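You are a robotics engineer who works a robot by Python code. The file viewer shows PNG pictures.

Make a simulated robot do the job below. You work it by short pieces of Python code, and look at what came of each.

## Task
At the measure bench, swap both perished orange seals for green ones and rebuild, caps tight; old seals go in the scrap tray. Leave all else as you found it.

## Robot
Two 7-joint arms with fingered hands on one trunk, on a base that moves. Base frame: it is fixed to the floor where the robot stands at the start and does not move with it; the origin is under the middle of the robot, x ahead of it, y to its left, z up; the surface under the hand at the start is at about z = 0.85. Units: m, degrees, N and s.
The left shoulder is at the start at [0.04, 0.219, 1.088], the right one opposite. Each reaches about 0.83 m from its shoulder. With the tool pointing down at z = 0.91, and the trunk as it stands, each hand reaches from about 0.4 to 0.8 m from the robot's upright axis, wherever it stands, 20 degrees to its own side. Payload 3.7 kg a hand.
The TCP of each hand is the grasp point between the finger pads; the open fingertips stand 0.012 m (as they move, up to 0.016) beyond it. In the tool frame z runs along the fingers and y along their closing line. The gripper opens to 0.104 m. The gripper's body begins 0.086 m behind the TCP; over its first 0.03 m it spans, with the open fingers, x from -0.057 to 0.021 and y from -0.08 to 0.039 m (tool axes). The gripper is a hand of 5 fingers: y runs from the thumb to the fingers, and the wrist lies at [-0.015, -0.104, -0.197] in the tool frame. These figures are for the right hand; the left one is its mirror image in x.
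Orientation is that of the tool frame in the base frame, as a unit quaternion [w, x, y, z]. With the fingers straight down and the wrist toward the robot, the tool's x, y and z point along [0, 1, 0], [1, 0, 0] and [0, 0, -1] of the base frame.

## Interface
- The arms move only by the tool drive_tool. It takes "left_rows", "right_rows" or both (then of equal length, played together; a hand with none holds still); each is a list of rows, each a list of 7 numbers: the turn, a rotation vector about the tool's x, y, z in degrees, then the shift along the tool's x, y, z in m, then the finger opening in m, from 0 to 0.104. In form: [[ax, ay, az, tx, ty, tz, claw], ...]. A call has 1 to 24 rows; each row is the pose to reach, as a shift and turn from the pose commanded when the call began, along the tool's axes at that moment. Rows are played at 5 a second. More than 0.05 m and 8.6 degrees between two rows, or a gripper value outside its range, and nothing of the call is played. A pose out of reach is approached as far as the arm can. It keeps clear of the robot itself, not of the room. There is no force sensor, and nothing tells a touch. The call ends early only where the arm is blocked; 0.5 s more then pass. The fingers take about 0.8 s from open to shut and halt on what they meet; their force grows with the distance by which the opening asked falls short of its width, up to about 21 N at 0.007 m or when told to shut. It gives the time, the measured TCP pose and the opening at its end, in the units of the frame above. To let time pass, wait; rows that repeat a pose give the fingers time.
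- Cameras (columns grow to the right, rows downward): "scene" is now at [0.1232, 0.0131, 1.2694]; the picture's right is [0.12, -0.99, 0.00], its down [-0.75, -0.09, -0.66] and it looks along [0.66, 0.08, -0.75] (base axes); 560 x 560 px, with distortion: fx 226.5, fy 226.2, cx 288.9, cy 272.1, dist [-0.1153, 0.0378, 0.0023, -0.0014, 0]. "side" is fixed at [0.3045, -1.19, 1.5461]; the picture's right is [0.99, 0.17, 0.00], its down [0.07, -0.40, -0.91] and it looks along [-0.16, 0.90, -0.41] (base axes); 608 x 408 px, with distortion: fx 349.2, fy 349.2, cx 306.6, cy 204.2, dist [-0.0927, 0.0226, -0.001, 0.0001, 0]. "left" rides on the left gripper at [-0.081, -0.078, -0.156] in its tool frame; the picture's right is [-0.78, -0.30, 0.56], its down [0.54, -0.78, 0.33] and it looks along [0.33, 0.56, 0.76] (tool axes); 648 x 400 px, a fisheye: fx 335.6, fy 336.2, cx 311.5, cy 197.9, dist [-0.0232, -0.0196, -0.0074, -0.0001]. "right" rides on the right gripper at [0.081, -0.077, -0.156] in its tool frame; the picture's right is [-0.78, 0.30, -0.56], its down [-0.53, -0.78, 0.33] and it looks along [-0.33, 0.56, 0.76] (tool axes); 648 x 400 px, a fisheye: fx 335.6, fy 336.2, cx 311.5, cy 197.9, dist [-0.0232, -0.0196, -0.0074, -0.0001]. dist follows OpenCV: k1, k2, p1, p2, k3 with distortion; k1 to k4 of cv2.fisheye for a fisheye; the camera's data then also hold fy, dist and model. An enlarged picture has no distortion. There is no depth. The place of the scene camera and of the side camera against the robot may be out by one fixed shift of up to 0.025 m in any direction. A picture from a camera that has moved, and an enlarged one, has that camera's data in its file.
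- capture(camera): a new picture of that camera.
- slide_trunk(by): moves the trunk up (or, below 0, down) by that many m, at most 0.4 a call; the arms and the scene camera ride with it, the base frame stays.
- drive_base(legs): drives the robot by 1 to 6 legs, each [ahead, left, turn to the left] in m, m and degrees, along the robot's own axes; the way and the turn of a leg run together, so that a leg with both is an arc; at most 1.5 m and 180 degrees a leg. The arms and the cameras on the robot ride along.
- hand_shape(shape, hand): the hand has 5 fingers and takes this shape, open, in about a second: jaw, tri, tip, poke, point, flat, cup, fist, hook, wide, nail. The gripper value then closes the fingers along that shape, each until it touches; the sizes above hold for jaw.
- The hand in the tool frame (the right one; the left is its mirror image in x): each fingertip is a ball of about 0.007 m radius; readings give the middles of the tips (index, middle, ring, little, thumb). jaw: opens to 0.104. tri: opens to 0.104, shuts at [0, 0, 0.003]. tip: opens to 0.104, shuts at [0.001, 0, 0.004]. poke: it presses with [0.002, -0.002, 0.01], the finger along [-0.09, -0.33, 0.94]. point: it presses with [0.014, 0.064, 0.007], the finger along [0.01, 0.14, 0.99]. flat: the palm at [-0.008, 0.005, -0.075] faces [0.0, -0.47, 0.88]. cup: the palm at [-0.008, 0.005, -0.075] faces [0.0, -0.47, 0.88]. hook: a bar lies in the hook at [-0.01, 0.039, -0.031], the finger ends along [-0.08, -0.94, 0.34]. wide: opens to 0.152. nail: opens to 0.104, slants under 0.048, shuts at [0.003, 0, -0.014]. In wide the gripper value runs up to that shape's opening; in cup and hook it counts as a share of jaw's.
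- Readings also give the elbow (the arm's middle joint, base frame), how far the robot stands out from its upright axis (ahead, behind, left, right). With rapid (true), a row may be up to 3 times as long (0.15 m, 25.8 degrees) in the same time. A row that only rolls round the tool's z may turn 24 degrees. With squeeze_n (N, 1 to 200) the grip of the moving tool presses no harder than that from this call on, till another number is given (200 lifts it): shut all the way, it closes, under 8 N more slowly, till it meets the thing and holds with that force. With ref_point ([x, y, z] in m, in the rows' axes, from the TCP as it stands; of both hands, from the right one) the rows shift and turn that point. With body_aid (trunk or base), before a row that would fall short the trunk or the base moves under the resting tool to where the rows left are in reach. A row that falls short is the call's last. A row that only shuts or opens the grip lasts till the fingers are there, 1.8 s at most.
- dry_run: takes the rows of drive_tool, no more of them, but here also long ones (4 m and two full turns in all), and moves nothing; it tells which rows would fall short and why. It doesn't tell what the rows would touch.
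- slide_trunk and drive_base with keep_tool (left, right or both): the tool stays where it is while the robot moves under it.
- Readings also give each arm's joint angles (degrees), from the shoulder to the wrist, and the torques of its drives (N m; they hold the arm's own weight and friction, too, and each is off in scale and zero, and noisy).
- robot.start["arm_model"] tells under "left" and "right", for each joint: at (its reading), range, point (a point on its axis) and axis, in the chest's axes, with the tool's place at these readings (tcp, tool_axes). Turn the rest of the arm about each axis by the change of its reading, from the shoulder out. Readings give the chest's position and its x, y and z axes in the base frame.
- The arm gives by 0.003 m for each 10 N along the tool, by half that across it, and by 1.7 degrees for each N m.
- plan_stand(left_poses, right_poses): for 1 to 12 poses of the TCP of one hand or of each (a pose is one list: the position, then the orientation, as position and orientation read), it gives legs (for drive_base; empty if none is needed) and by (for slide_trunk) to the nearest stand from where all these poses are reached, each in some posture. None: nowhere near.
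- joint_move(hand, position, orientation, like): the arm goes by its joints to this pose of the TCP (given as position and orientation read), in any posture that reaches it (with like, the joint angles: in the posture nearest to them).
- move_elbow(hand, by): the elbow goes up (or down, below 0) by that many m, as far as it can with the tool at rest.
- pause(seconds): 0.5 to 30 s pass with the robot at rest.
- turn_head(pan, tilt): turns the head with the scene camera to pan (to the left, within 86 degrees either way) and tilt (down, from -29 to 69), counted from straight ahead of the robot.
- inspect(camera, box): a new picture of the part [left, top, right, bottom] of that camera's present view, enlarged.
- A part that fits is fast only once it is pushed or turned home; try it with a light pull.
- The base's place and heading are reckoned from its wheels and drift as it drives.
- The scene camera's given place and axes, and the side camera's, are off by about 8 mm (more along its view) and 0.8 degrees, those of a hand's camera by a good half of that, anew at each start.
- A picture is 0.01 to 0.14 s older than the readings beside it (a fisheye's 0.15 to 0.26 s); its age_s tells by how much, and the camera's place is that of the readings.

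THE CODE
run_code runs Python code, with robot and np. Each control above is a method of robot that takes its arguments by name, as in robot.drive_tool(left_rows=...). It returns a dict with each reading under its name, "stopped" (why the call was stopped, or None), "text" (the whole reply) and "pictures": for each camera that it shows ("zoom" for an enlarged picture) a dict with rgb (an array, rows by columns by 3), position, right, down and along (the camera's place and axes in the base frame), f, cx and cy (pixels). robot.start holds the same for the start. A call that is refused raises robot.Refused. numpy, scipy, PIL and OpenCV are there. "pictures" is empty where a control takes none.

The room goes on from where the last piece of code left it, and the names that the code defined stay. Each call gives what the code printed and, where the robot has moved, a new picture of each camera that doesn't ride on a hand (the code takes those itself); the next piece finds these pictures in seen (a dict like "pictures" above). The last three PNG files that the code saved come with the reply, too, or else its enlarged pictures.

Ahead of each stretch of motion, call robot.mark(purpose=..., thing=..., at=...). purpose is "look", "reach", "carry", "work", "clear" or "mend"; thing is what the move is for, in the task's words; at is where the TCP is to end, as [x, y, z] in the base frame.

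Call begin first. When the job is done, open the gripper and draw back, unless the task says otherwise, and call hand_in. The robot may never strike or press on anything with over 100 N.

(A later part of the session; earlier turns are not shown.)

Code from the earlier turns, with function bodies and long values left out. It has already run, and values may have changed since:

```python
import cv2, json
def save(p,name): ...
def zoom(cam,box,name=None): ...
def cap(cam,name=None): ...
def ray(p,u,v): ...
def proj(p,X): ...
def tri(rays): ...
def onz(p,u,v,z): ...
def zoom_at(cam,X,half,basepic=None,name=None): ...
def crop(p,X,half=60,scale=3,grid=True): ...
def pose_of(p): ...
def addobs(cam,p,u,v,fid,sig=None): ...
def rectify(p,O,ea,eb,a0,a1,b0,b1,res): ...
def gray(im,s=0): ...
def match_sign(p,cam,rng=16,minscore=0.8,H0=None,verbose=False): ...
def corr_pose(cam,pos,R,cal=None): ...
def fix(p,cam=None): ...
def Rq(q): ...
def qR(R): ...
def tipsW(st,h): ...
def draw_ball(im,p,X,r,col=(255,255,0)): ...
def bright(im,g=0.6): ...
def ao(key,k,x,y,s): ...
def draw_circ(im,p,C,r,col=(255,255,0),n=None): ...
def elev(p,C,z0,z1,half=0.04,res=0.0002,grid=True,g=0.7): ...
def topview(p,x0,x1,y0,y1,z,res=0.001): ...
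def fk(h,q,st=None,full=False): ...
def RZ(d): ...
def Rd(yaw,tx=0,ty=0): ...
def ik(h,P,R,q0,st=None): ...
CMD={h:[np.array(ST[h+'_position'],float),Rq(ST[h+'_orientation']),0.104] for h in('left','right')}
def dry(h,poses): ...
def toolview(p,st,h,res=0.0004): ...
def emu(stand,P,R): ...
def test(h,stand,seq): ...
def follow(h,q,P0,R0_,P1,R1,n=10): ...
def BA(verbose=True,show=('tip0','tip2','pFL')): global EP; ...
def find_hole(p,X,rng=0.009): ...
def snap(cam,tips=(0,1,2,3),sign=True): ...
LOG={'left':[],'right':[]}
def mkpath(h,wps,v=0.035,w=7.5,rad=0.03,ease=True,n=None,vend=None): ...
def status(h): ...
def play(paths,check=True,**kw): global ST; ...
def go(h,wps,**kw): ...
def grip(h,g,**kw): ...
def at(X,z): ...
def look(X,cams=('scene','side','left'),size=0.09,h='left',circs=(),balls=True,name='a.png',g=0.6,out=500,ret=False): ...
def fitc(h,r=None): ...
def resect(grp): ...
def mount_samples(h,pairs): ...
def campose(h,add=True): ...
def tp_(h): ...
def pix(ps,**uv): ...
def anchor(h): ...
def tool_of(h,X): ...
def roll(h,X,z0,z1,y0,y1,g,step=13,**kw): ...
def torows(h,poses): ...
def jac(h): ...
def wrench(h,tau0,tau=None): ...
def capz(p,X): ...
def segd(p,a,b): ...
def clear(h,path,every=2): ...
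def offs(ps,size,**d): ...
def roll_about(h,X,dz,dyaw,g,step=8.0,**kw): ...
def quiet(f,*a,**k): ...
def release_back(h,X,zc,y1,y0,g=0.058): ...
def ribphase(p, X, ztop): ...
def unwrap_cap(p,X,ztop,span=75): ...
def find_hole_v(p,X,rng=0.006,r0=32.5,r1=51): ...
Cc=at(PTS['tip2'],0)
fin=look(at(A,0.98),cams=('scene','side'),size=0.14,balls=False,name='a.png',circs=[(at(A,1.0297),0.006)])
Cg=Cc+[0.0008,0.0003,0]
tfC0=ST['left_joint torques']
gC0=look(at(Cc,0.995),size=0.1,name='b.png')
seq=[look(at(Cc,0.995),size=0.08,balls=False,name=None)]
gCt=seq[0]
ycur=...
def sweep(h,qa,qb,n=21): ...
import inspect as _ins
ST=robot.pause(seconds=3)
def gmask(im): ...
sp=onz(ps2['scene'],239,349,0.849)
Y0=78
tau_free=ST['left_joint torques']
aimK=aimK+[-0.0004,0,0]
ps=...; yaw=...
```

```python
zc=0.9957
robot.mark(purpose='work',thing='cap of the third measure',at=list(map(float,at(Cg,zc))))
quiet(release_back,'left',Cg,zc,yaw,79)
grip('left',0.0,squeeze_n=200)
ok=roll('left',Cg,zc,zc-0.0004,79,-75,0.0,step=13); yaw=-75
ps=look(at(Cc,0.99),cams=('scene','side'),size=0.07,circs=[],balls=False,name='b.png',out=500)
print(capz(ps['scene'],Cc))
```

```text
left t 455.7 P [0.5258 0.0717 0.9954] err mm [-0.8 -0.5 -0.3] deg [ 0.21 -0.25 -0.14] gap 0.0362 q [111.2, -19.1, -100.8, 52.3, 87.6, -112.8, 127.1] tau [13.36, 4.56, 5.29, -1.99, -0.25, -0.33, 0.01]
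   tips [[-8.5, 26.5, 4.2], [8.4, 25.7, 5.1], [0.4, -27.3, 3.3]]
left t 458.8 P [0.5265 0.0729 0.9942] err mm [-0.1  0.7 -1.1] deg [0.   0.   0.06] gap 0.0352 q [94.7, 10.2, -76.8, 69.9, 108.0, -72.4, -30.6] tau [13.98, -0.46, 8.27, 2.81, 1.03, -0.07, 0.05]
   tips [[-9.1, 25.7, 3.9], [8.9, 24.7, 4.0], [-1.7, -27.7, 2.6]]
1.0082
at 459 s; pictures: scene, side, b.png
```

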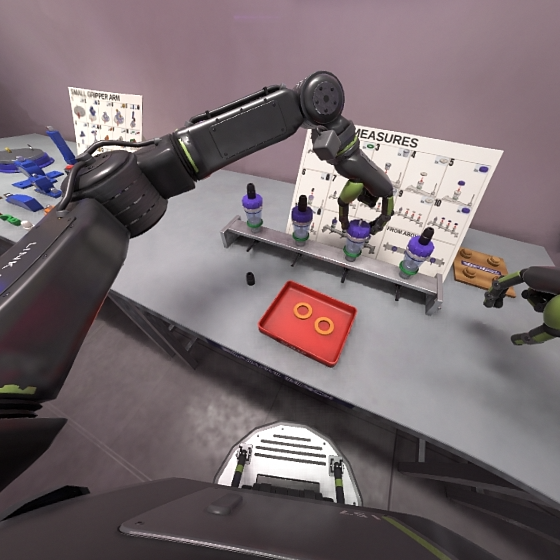

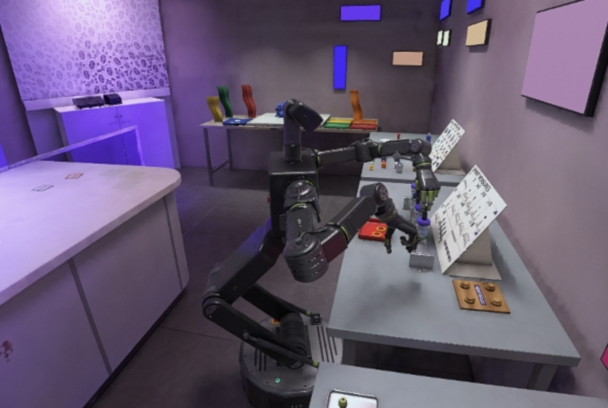

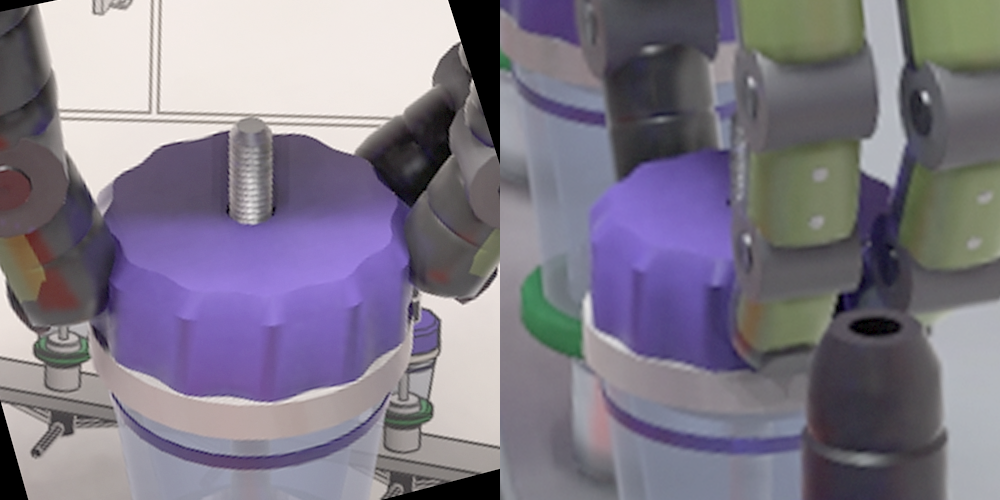

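```python
ims=[bright(ps['scene']['rgb'],0.6)]
for d in (20,10,10):
    z=CMD['left'][0][2]
    roll('left',Cg,z,z,yaw,yaw-d,0.0,step=8); yaw-=d
    ps=look(at(Cc,0.99),cams=('scene',),size=0.07,circs=[],balls=False,name=None,out=500)
    ims.append(bright(ps['scene']['rgb'],0.6)); print(yaw,capz(ps['scene'],Cc))
    if ST['left_fingertips'][4][0]<-0.007: break
save(np.hstack(ims),'b.png')
```

```text
left t 459.9 P [0.5264 0.0725 0.9943] err mm [-0.2  0.3 -1. ] deg [-0.22  0.12  0.41] gap 0.0345 q [93.3, 3.4, -72.5, 55.8, 113.8, -85.2, -54.9] tau [15.01, -1.37, 6.69, 2.49, 1.07, -0.48, -0.13]
   tips [[-9.1, 25.7, 3.9], [8.9, 24.7, 4.0], [-1.7, -27.7, 2.6]]
-95 1.0085
left t 461.0 P [0.5263 0.0719 0.995 ] err mm [-0.3 -0.3 -0.3] deg [-0.21  0.14  0.41] gap 0.0344 q [94.0, -1.2, -71.9, 46.7, 115.8, -92.4, -66.9] tau [14.91, -0.97, 6.23, 2.99, 1.08, -0.87, -0.1]
   tips [[-9.1, 25.7, 3.9], [8.9, 24.7, 4.0], [-1.7, -27.7, 2.6]]
-105 1.0087
left t 462.1 P [0.526  0.0717 0.995 ] err mm [-0.6 -0.5 -0.3] deg [-0.53  0.24  0.76] gap 0.0349 q [97.0, -5.8, -78.7, 36.5, 123.5, -97.5, -80.4] tau [15.14, -0.15, 5.33, 2.12, 0.87, -1.36, -0.21]
   tips [[-7.8, 25.3, 3.4], [10.1, 24.0, 4.6], [-1.7, -27.7, 2.6]]
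-115 1.0085
at 462 s; pictures: scene, side, b.png
```

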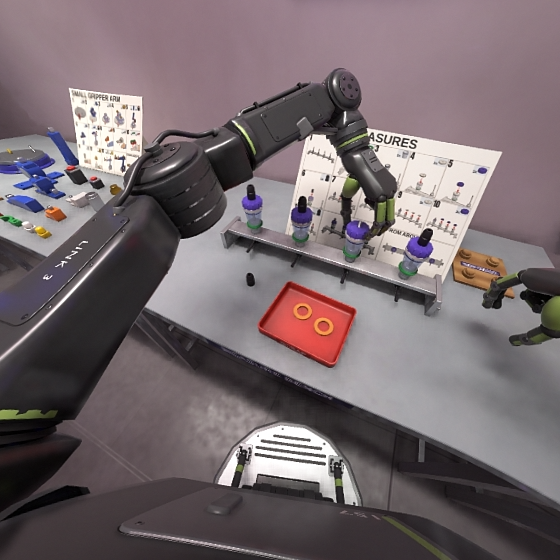

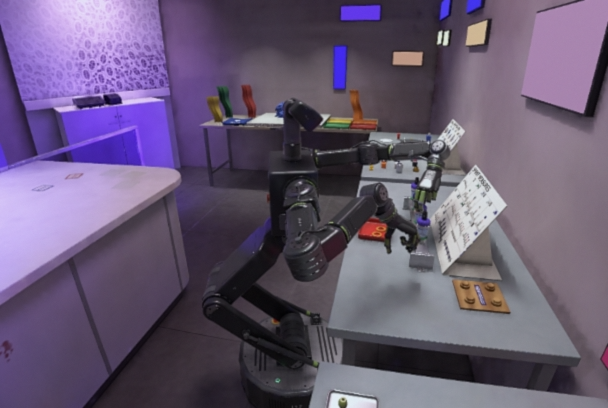

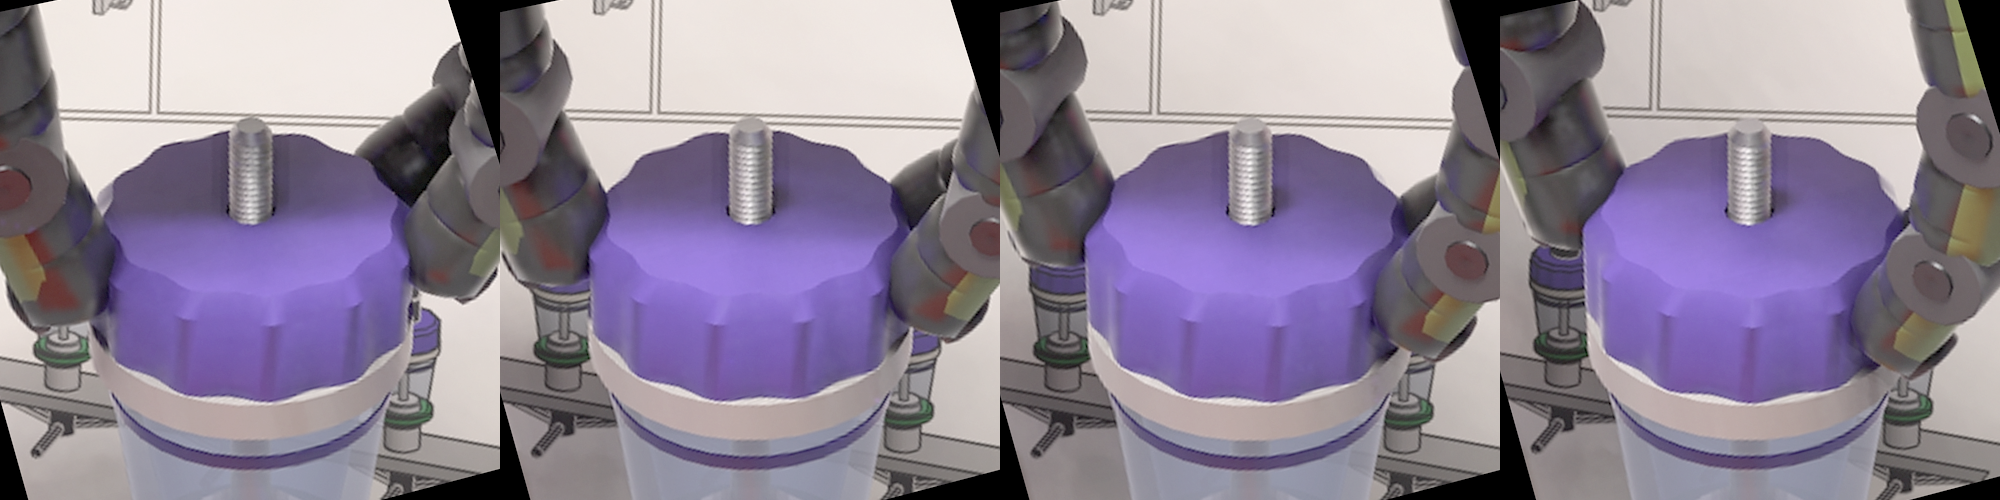

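```python
zc=0.9955
robot.mark(purpose='work',thing='cap of the third measure',at=list(map(float,at(Cg,zc))))
quiet(release_back,'left',Cg,zc,yaw,-10); yaw=-10
grip('left',0.0,squeeze_n=200)
ps=look(at(Cc,0.99),cams=('scene',),size=0.07,circs=[],balls=False,name=None,out=500)
ims=[bright(ps['scene']['rgb'],0.6)]
for d in (18,8,8):
    roll('left',Cg,zc,zc,yaw,yaw-d,0.0,step=6); yaw-=d
    ps=look(at(Cc,0.99),cams=('scene',),size=0.07,circs=[],balls=False,name=None,out=500)
    ims.append(bright(ps['scene']['rgb'],0.6)); print(yaw,capz(ps['scene'],Cc))
    if ST['left_fingertips'][4][0]<-0.007: break
save(np.hstack(ims),'b.png')
```

```text
left t 467.3 P [0.5255 0.0711 0.9944] err mm [-1.1 -1.1 -1.1] deg [ 0.    0.   -0.23] gap 0.0366 q [127.8, 5.7, -117.4, 91.5, 95.1, -47.9, 62.3] tau [12.12, 5.01, 6.61, -5.17, -0.47, 0.41, -0.02]
   tips [[-8.8, 25.3, 4.0], [9.9, 25.0, 4.0], [0.4, -27.6, 3.0]]
left t 468.6 P [0.5262 0.0737 0.9954] err mm [-0.4  1.5 -0.1] deg [ 0.43 -0.27  0.93] gap 0.0349 q [121.7, 10.8, -111.7, 89.9, 99.1, -45.6, 38.3] tau [13.61, 1.5, 10.0, -2.22, 0.03, 1.75, -0.18]
   tips [[-8.3, 25.1, 4.8], [10.3, 23.3, 3.8], [-6.8, -26.2, 3.3]]
-28 1.0086
left t 469.8 P [0.5266 0.072  0.9948] err mm [ 0.  -0.2 -0.7] deg [ 0.1  -0.2   1.03] gap 0.0341 q [118.1, 12.6, -108.1, 88.1, 102.6, -46.1, 25.7] tau [14.59, 2.21, 9.49, -4.17, -0.51, 1.57, -0.39]
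   tips [[-9.2, 23.3, 4.6], [9.9, 23.7, 4.1], [-3.6, -27.0, 3.8]]
-36 1.0085
left t 470.6 P [0.5266 0.0719 0.9949] err mm [ 0.  -0.3 -0.6] deg [ 0.3  -0.12  1.39] gap 0.0339 q [115.0, 13.5, -105.0, 85.7, 106.8, -47.6, 13.2] tau [14.52, 2.11, 10.63, -3.98, -0.24, 1.64, -0.57]
   tips [[-10.1, 24.3, 3.8], [9.9, 23.7, 4.1], [-3.6, -27.0, 3.8]]
-44 1.0089000000000001
at 471 s; pictures: scene, side, b.png
```

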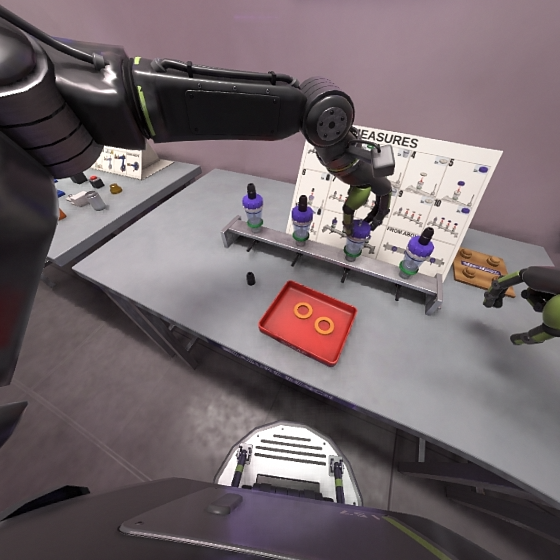

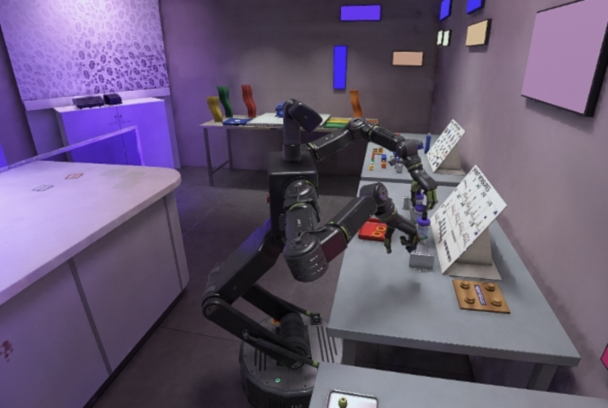

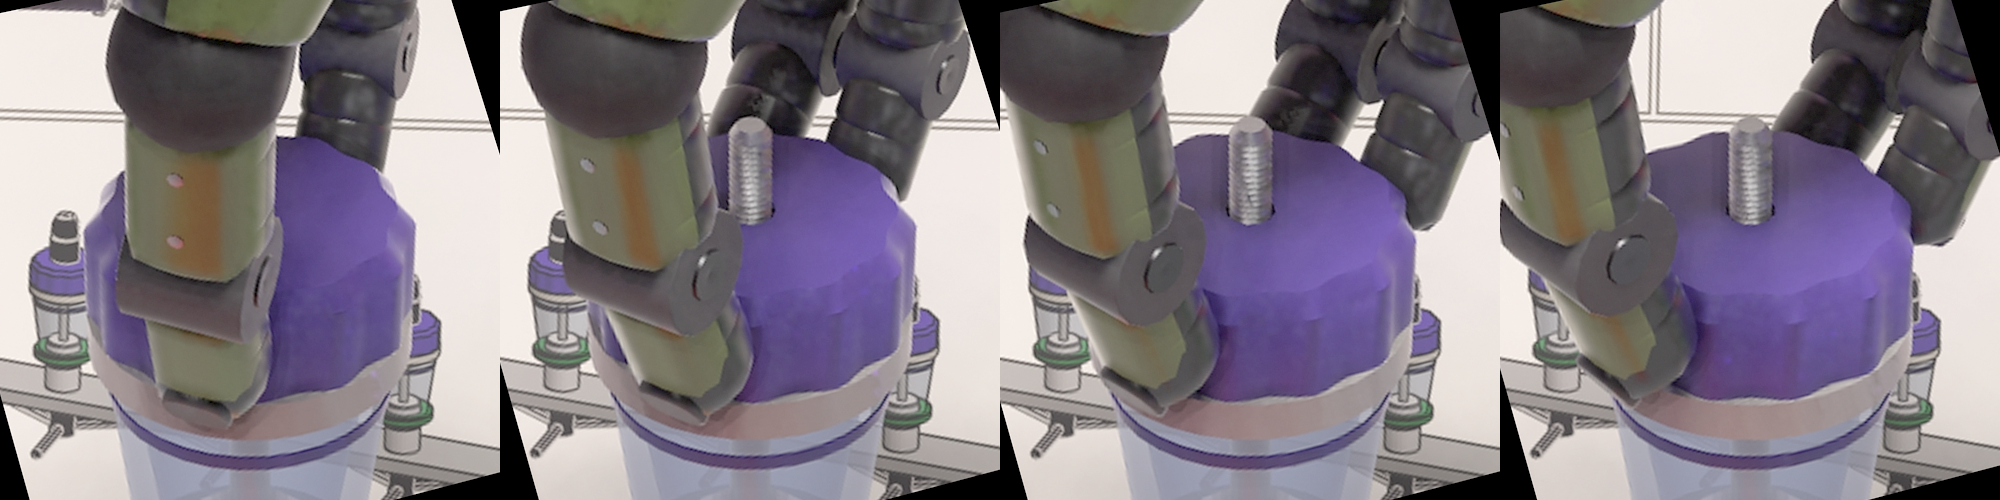

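```python
print([(i,round(l[1][2],2)) for i,l in enumerate(LOG['left']) if abs(l[1][2])>0.55], len(LOG['left']))
wrench('left',[12.12, 5.01, 6.61, -5.17, -0.47, 0.41, -0.02])
def unroll(p,X,r=0.0222,z0=0.978,z1=1.0):
    th=np.radians(np.arange(-80,80,0.2)); zz=np.arange(z1,z0,-0.0001)
    d=p['position'][:2]-np.array(X)[:2]; a0=np.arctan2(d[1],d[0])
    W=np.stack([X[0]+r*np.cos(a0+th)[None,:]+0*zz[:,None],X[1]+r*np.sin(a0+th)[None,:]+0*zz[:,None],zz[:,None]+0*th[None,:]],-1)
    uv=proj(p,W.reshape(-1,3)).reshape(len(zz),len(th),2).astype(np.float32)
    return cv2.remap(p['rgb'],uv[...,0],uv[...,1],cv2.INTER_CUBIC)
rows=[]
for im in ims:
    q=dict(ps['scene']); q['rgb']=im; rows.append(unroll(q,Cc))
save(np.vstack(rows),'b.png')
```

```text
[(76, np.float64(0.62)), (80, np.float64(0.85)), (103, np.float64(-0.55)), (167, np.float64(0.76)), (171, np.float64(0.93)), (172, np.float64(1.03)), (173, np.float64(1.39))] 174
   hand exerts F [-1.6 -5.5  5.3] M [ 0.4  -0.33 -0.6 ]
at 471 s; pictures: b.png
```

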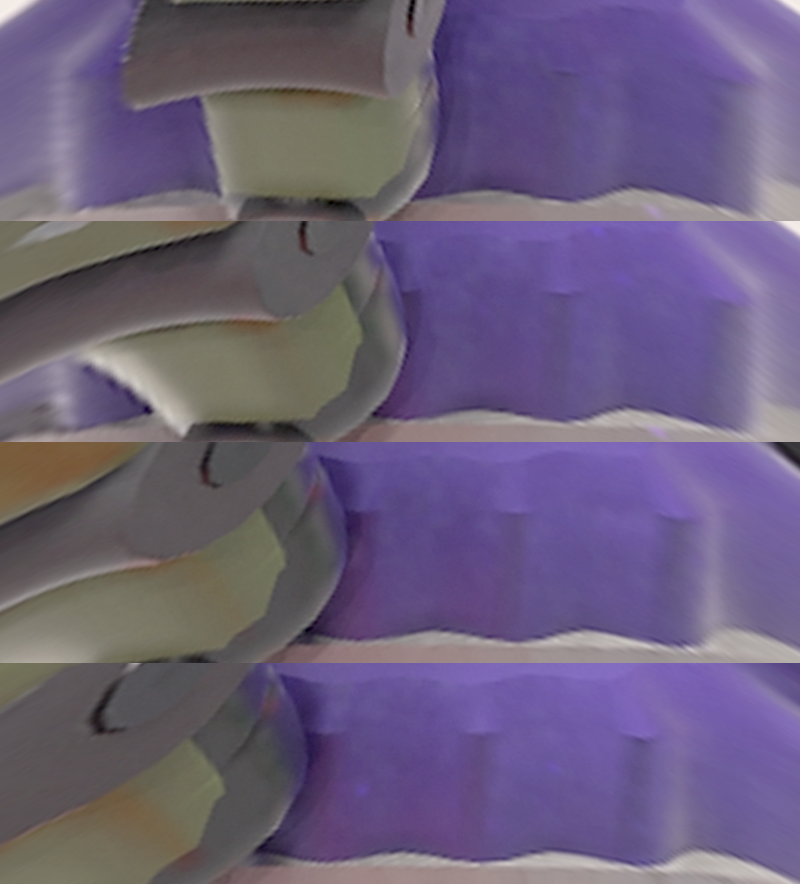

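```python
print(' '.join(f"{i}:{l[1][2]:.2f}" for i,l in enumerate(LOG['left'])))
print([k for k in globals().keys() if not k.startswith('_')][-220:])
```

```text
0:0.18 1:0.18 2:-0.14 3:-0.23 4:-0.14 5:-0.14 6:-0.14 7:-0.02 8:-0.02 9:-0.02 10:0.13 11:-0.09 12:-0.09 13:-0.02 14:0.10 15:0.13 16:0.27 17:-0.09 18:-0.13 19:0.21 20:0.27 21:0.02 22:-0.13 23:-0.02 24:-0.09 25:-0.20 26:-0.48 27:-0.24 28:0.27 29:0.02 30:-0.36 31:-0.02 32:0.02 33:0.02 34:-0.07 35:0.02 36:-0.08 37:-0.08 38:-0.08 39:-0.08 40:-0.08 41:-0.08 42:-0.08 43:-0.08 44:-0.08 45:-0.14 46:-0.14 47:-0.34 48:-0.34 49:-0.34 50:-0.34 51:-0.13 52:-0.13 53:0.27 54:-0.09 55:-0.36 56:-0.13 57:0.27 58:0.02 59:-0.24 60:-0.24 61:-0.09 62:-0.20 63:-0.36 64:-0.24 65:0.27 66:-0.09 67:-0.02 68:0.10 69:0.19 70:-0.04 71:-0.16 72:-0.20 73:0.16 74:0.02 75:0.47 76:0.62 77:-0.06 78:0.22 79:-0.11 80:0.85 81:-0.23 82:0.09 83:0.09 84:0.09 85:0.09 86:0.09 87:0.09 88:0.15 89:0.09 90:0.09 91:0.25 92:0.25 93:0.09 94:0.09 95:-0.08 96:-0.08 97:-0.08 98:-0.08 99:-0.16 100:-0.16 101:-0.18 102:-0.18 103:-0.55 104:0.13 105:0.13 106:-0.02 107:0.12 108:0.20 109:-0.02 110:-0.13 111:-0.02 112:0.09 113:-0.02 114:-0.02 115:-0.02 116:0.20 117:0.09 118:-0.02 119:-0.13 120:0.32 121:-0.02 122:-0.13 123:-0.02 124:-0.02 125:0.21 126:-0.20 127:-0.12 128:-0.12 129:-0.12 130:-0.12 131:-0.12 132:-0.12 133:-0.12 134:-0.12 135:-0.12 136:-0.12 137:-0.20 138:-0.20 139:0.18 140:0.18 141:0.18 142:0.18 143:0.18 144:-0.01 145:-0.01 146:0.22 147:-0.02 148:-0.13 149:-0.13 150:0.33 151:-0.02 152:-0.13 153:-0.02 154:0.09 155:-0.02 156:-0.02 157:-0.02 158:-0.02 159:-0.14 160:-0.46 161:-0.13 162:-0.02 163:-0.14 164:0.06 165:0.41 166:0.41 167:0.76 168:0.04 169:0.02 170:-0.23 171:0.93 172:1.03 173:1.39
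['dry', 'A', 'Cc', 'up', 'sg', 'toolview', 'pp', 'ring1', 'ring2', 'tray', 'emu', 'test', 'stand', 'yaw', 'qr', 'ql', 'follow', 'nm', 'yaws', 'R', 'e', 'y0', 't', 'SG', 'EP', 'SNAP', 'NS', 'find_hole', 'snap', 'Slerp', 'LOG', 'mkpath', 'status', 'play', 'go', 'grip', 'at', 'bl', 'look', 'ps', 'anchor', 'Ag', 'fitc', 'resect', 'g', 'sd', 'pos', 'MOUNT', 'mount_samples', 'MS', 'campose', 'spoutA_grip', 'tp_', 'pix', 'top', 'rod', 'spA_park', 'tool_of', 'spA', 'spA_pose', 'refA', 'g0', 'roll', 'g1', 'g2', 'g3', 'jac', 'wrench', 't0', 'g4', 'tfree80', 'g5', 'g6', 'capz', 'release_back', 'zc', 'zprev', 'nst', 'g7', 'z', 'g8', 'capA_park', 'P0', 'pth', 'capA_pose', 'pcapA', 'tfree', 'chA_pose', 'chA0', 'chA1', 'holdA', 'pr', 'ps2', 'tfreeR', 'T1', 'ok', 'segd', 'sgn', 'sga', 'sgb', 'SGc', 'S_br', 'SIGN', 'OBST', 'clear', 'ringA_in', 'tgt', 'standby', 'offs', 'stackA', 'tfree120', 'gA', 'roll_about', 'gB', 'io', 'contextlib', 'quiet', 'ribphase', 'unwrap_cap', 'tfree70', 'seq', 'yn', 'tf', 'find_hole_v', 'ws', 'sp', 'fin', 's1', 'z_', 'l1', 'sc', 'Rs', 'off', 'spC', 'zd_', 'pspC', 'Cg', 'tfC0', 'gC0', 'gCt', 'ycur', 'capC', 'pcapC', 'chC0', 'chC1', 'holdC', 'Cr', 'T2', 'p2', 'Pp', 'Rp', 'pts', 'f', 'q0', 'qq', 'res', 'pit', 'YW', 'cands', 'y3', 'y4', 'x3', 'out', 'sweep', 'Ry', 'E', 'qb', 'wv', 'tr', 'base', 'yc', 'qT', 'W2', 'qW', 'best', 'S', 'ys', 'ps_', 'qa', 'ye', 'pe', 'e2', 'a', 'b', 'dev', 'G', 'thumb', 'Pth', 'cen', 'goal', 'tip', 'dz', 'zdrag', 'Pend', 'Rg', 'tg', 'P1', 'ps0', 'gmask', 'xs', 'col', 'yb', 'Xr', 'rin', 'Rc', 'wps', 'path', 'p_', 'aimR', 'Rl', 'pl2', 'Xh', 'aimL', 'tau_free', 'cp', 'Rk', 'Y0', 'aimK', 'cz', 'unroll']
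at 471 s; pictures: none, as the robot has not moved
```

```python
P,R,_=CMD['left']
robot.mark(purpose='clear',thing='cap of the third measure',at=list(map(float,at(Cg,1.06))))
play({'left':[(P,R,0.058)]},check=False)
ps=look(at(Cc,0.99),cams=('scene',),size=0.07,circs=[],balls=False,name=None,out=500)
q=dict(ps['scene']); q['rgb']=bright(ps['scene']['rgb'],0.6)
save(np.vstack([rows[-1],unroll(q,Cc)]),'b.png'); print(capz(ps['scene'],Cc))
ps2=look(at(sp,0.865),cams=('scene',),size=0.06,circs=[(at(sp,0.849),0.0092),(at(sp,0.8814),0.005)],balls=False,name='a.png')
print(type(fin),type(seq),type(gC0),type(gCt),tfC0,ycur)
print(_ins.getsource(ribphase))
```

```text
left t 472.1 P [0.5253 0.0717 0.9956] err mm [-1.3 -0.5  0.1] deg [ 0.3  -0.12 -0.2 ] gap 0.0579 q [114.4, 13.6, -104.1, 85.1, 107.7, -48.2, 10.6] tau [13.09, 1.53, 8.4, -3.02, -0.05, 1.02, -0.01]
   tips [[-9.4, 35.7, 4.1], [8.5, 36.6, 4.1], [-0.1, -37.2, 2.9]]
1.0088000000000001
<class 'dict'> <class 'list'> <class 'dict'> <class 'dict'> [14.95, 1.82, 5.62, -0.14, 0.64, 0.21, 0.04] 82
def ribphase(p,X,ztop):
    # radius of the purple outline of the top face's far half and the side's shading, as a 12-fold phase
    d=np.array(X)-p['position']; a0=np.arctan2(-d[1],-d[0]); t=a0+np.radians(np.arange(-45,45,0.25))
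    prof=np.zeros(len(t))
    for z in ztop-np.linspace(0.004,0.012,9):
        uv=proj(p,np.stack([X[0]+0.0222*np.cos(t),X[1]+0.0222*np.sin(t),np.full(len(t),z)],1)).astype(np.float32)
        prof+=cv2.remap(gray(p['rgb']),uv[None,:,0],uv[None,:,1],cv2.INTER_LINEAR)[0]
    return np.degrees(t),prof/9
at 472 s; pictures: scene, side, b.png, a.png
```

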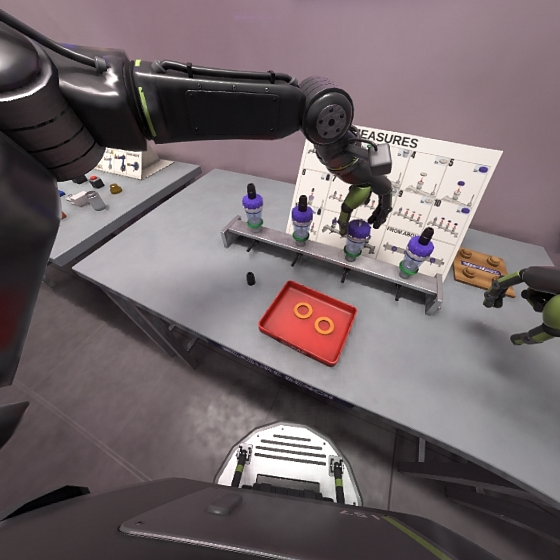

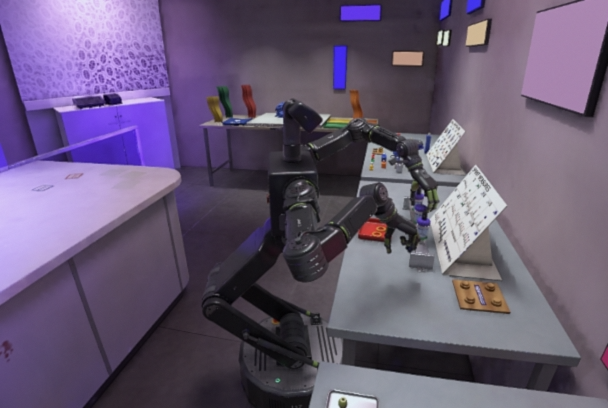

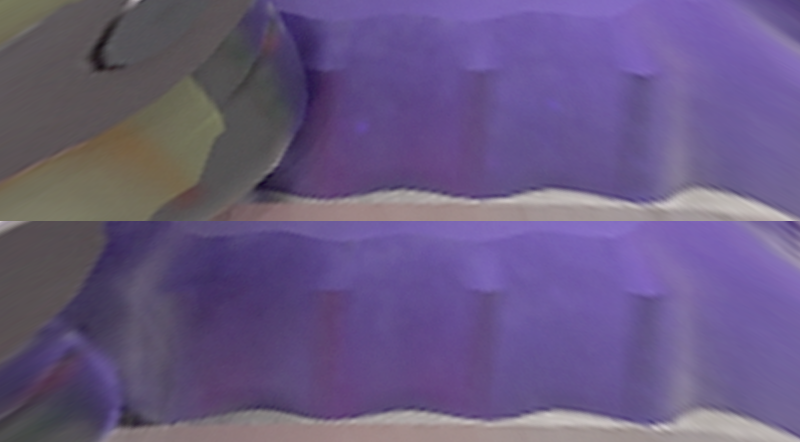

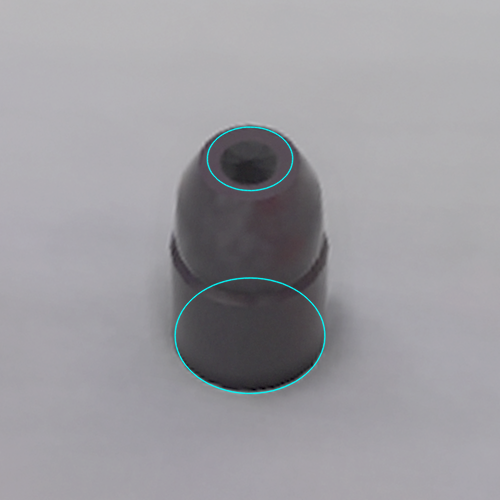

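```python
Rs_=Rd(-25)
tgt=at(sp,0.865)+[0.0006,0.0006,0]
robot.mark(purpose='reach',thing='spout of the third measure',at=list(map(float,tgt)))
path=mkpath('left',[(at(Cg,1.06),Rd(-42),0.058),(np.array([0.445,0.16,1.07]),Rd(-35),0.05),(at(tgt,0.98)+[-0.003,-0.008,0],Rd(-27),0.038),(at(tgt,0.915),Rs_,0.038),(tgt,Rs_,0.038)],v=[0.025,0.04,0.04,0.03,0.014],rad=0.022)
clear('left',path)
play({'left':path})
ps=look(at(sp,0.865),cams=('scene','left'),size=0.08,circs=[(at(sp,0.849),0.0092)],balls=True,name='a.png')
```

```text
left {'upper': (0.274, 0, 'tip0'), 'fore': (0.136, 0, 'tip1'), 'wrist': (0.088, 0, 'tip1'), 'palm': (0.059, 12, 'tip0'), 'cam': (0.184, 0, 'tip3')} [ 111.   52. -121.  120.   71.  -39.   38.]
left t 476.6 P [0.4177 0.2707 0.865 ] err mm [-0.4  0.4  0. ] deg [ 0.    0.   -0.07] gap 0.0389 q [112.1, 51.2, -122.1, 120.7, 71.2, -38.7, 38.7] tau [10.05, -3.48, 8.35, -0.53, -0.17, 0.73, 0.05]
   tips [[-8.4, 25.5, 4.5], [9.1, 26.8, 4.2], [-0.4, -27.5, 3.2]]
at 477 s; pictures: scene, side, a.png
```

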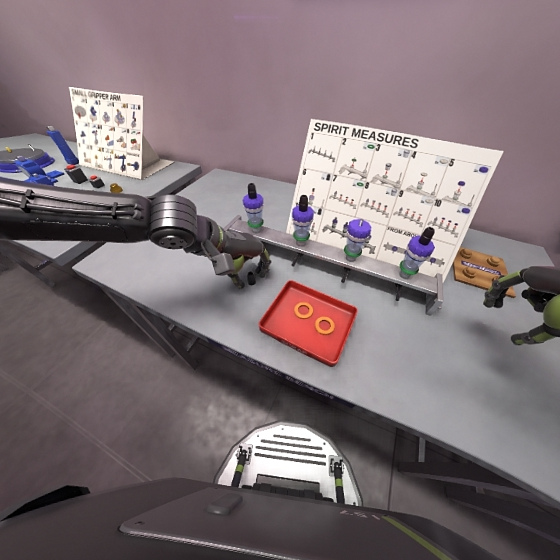

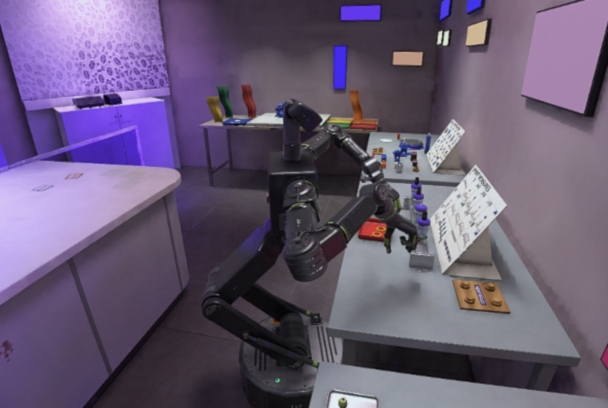

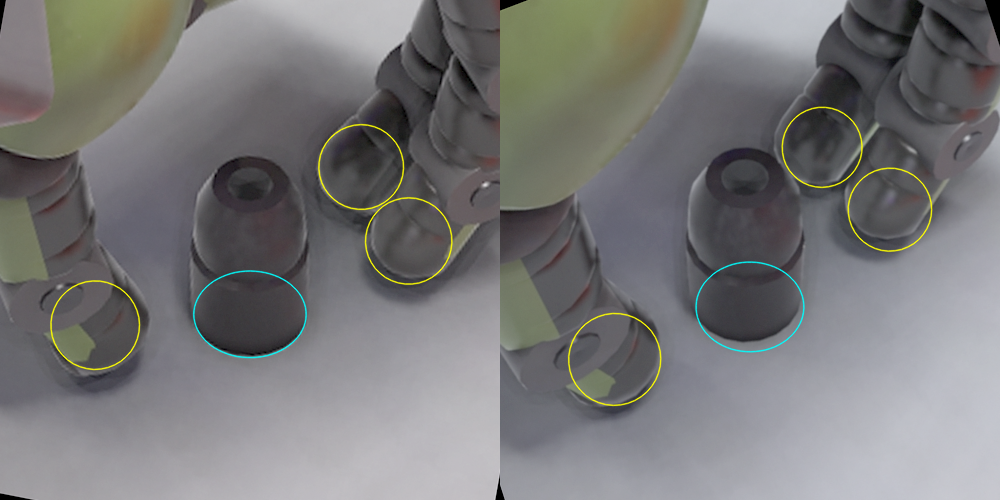

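```python
grip('left',0.0,squeeze_n=12)
W=fitc('left')
P,R,_=CMD['left']
Rs2=Rd(-35)
offS=Rs2@(R.T@(at(sp,P[2])-P)); print(offS)
aimS=at(Cg,0)-[offS[0],offS[1],0]*np.array([0.5,0.5,0])
robot.mark(purpose='carry',thing='spout of the third measure',at=list(map(float,at(aimS,1.031))))
go('left',[(at(P,0.92),Rs_,0.0),(np.array([0.425,0.21,1.03]),Rd(-29),0.0),(np.array([0.47,0.10,1.068]),Rd(-33),0.0),(at(aimS,1.06),Rs2,0.0),(at(aimS,1.031),Rs2,0.0)],v=[0.022,0.04,0.04,0.03,0.013],rad=0.025)
ps=look(at(Cc,1.02),cams=('scene','side','left'),size=0.07,circs=[(at(Cc,1.015),0.0092),(at(Cc,1.0474),0.005)],balls=False,name='a.png',out=600)
```

```text
left t 478.1 P [0.4177 0.2707 0.8649] err mm [-0.4  0.4 -0.1] deg [ 0.1   0.06 -0.07] gap 0.0099 q [112.1, 51.1, -122.1, 120.7, 71.2, -38.7, 38.8] tau [9.53, -2.57, 8.45, -0.42, -0.22, 0.85, 0.04]
   tips [[-9.2, 10.9, 4.0], [7.5, 12.2, 3.6], [-0.4, -12.8, 3.0]]
   grip centre tool mm [-0.   0.8] radius 6.6 world [0.4184 0.2703 0.8614]
[-0.0007 -0.0005  0.    ]
left t 481.6 P [0.5275 0.071  1.0317] err mm [ 0.6 -1.4  0.7] deg [-0.05 -0.15  0.03] gap 0.0084 q [119.7, 12.7, -104.6, 85.1, 106.1, -50.7, 22.5] tau [12.75, 2.47, 8.25, -3.22, -0.13, 1.0, -0.02]
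   tips [[-9.2, 10.9, 4.0], [8.9, 11.3, 3.7], [-0.4, -12.8, 3.0]]
at 482 s; pictures: scene, side, a.png
```

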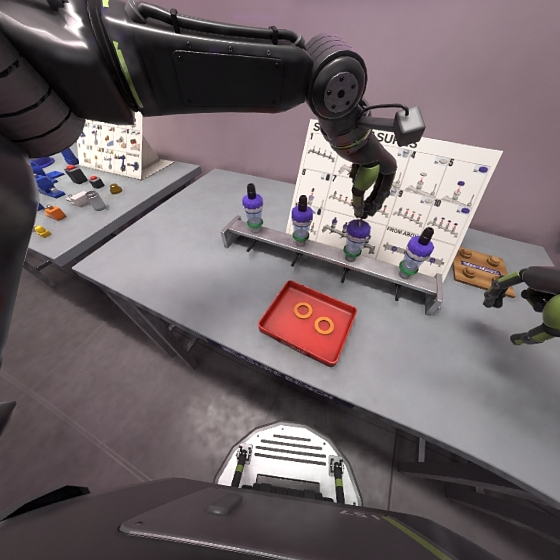

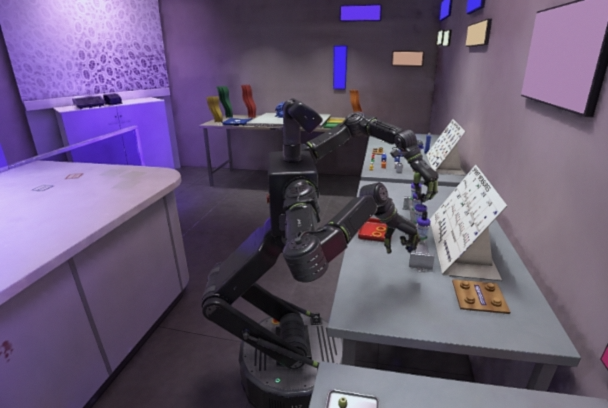

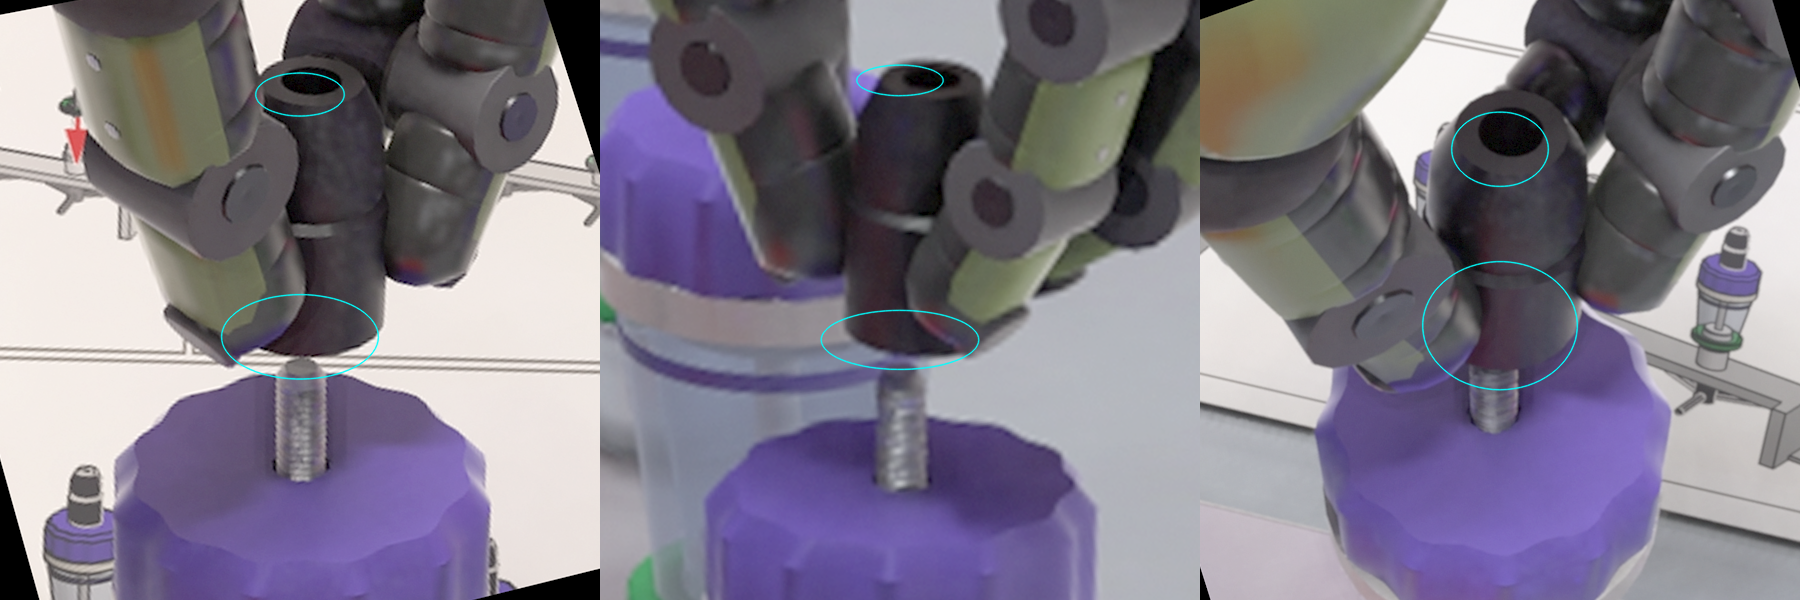

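```python
Xt=pix(ps,scene=(312,84),side=(330,78))
o=offs(ps,0.07*500/600,scene=(305.5,301),side=(325,302))
aimS=aimS-o
robot.mark(purpose='carry',thing='spout of the third measure',at=list(map(float,at(aimS,1.0265))))
play({'left':[(at(aimS+o*0.3,1.0295),Rs2,0.0),(at(aimS,1.0275),Rs2,0.0),(at(aimS,1.0265),Rs2,0.0)]})
tau_free=ST['left_joint torques']
ps=look(at(Cc,1.02),cams=('scene','side','left'),size=0.06,circs=[(at(Cc,1.0123),0.0092),(at(Cc,1.0447),0.005)],balls=False,name='a.png',out=600)
```

```text
[0.5289 0.0706 1.0475] [0.47 0.47]
offset mm [ 2.6361 -0.5058] res [0. 0.]
left t 483.1 P [0.5242 0.0728 1.0259] err mm [-0.1 -0.1 -0.6] deg [-0.05 -0.15  0.03] gap 0.0084 q [119.5, 13.1, -104.9, 86.2, 105.3, -50.1, 23.4] tau [13.18, 2.87, 8.37, -3.29, -0.09, 0.87, -0.05]
   tips [[-9.2, 10.9, 4.0], [8.9, 11.3, 3.7], [-0.4, -12.8, 3.0]]
at 483 s; pictures: scene, side, a.png
```

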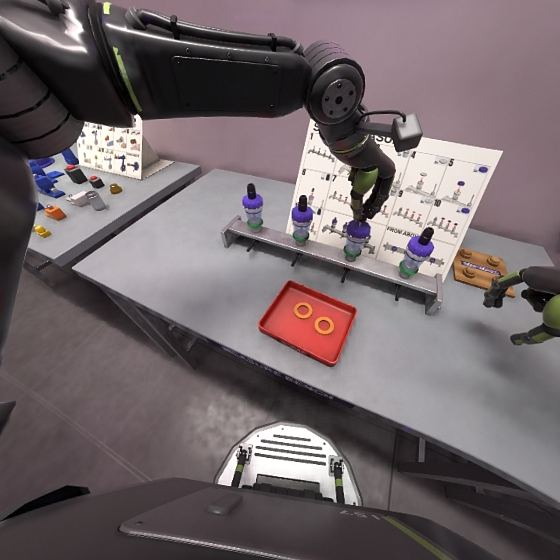

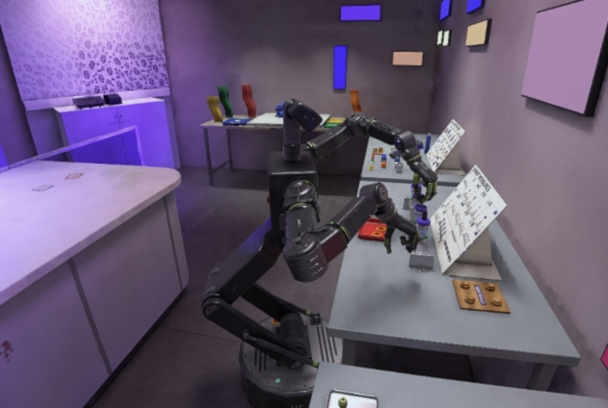

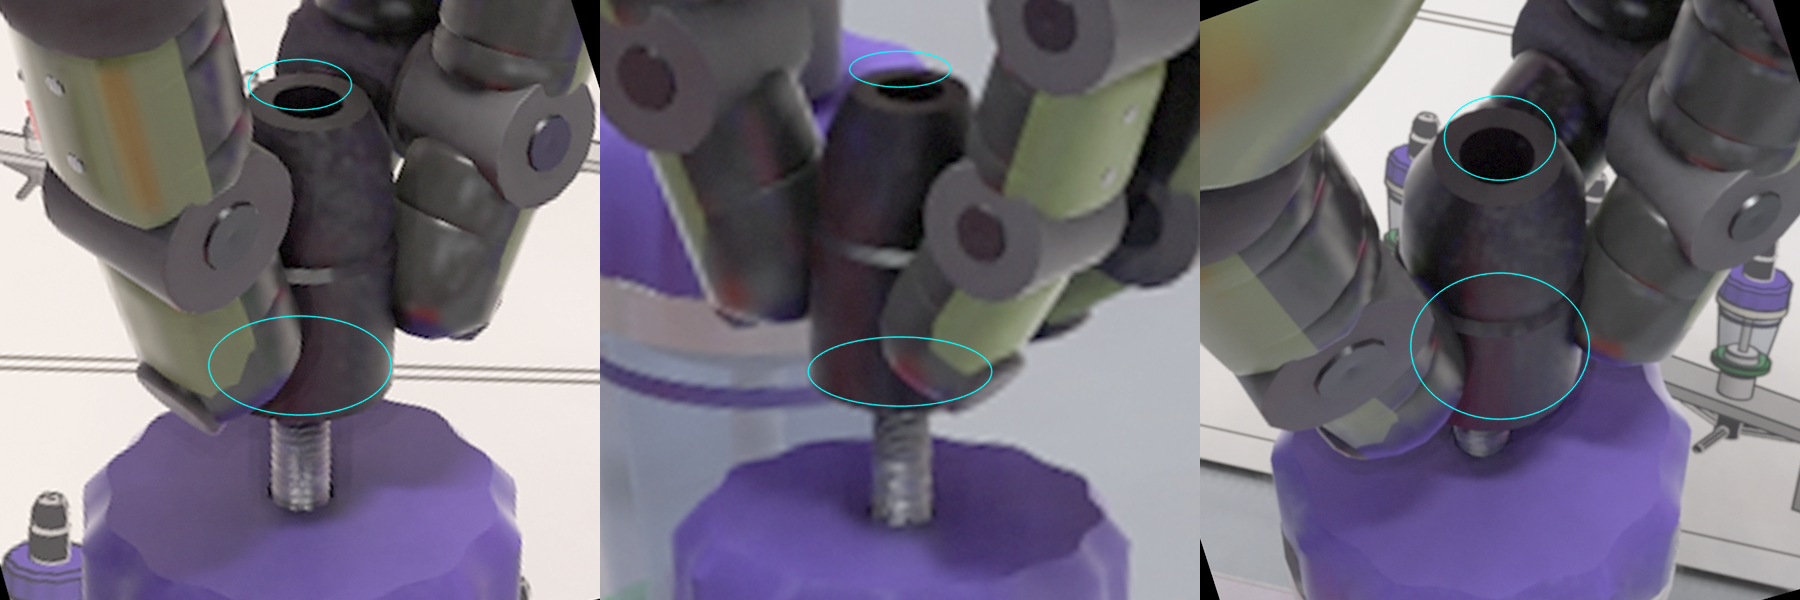

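```python
robot.mark(purpose='work',thing='spout of the third measure',at=list(map(float,at(aimS,1.0134))))
aimS=aimS+[0,0.0002,0]
play({'left':[(at(aimS,z),Rs2,0.0) for z in (1.025,1.023,1.0205)]})
wrench('left',tau_free)
ps=look(at(Cc,1.015),cams=('scene','side'),size=0.06,circs=[(at(Cc,1.0044),0.0092),(at(Cc,1.0368),0.005)],balls=False,name='a.png',out=600)
```

```text
left t 484.0 P [0.524  0.0729 1.0202] err mm [-0.3 -0.2 -0.3] deg [-0.05 -0.15  0.03] gap 0.0084 q [119.1, 13.2, -105.3, 86.9, 104.5, -49.4, 24.0] tau [12.49, 2.72, 8.12, -3.3, -0.15, 1.01, 0.05]
   tips [[-9.2, 10.9, 4.0], [8.9, 11.3, 3.7], [-0.4, -12.8, 3.0]]
   hand exerts F [ 1.3 -0.9 -1.5] M [-0.03 -0.02  0.1 ]
at 484 s; pictures: scene, side, a.png
```

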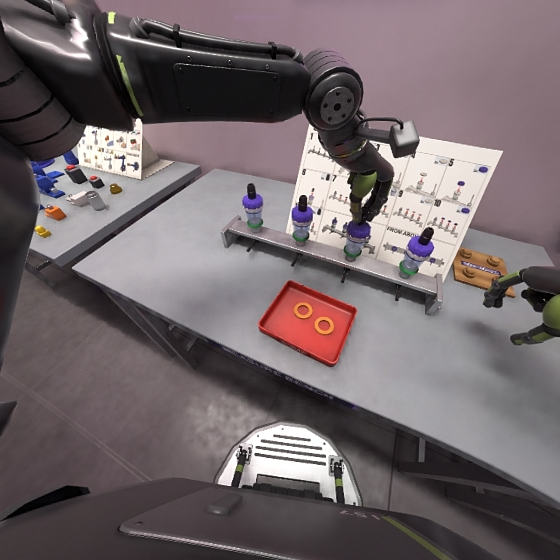

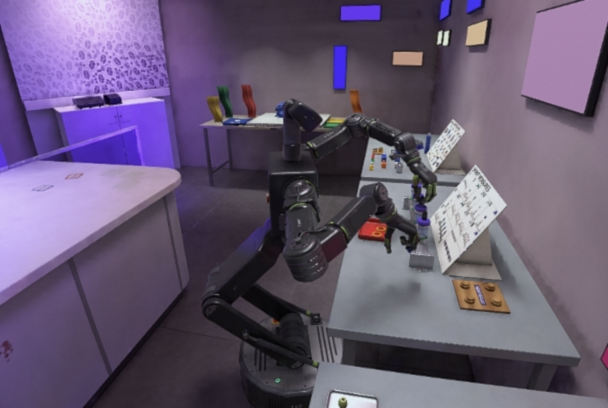

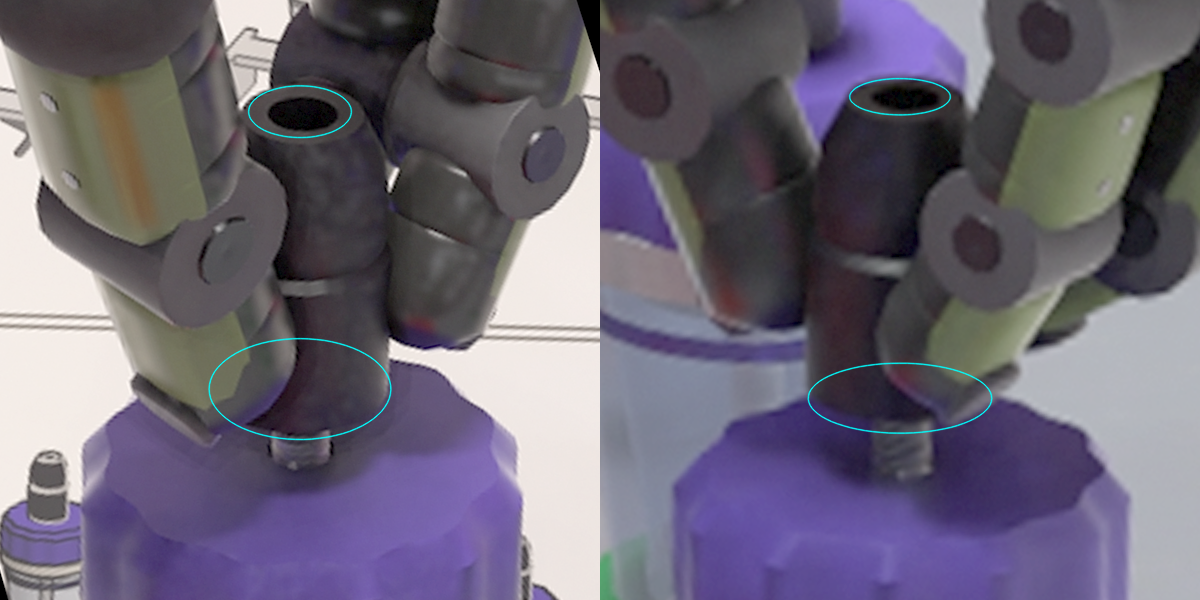

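```python
robot.mark(purpose='work',thing='spout of the third measure',at=list(map(float,at(aimS,1.0105))))
play({'left':[(at(aimS,z),Rs2,0.0) for z in (1.018,1.015,1.012,1.0095,1.0075)]},squeeze_n=18)
wrench('left',tau_free)
ps=look(at(Cc,1.012),cams=('scene','side'),size=0.06,circs=[(at(Cc,0.9973),0.0092),(at(Cc,1.0297),0.005)],balls=False,name='a.png',out=600)
```

```text
left t 485.3 P [0.5254 0.0718 1.0123] err mm [ 1.1 -1.3  4.8] deg [-0.35 -0.57  0.03] gap 0.0085 q [119.2, 13.2, -107.0, 87.8, 103.9, -47.1, 24.8] tau [8.49, 0.21, 3.34, -0.4, 0.22, -0.65, -0.04]
   tips [[-7.4, 10.6, 4.8], [8.9, 11.5, 3.2], [-0.4, -12.8, 3.0]]
   hand exerts F [ -1.6   0.1 -11.9] M [ 0.17 -0.09  0.26]
at 485 s; pictures: scene, side, a.png
```

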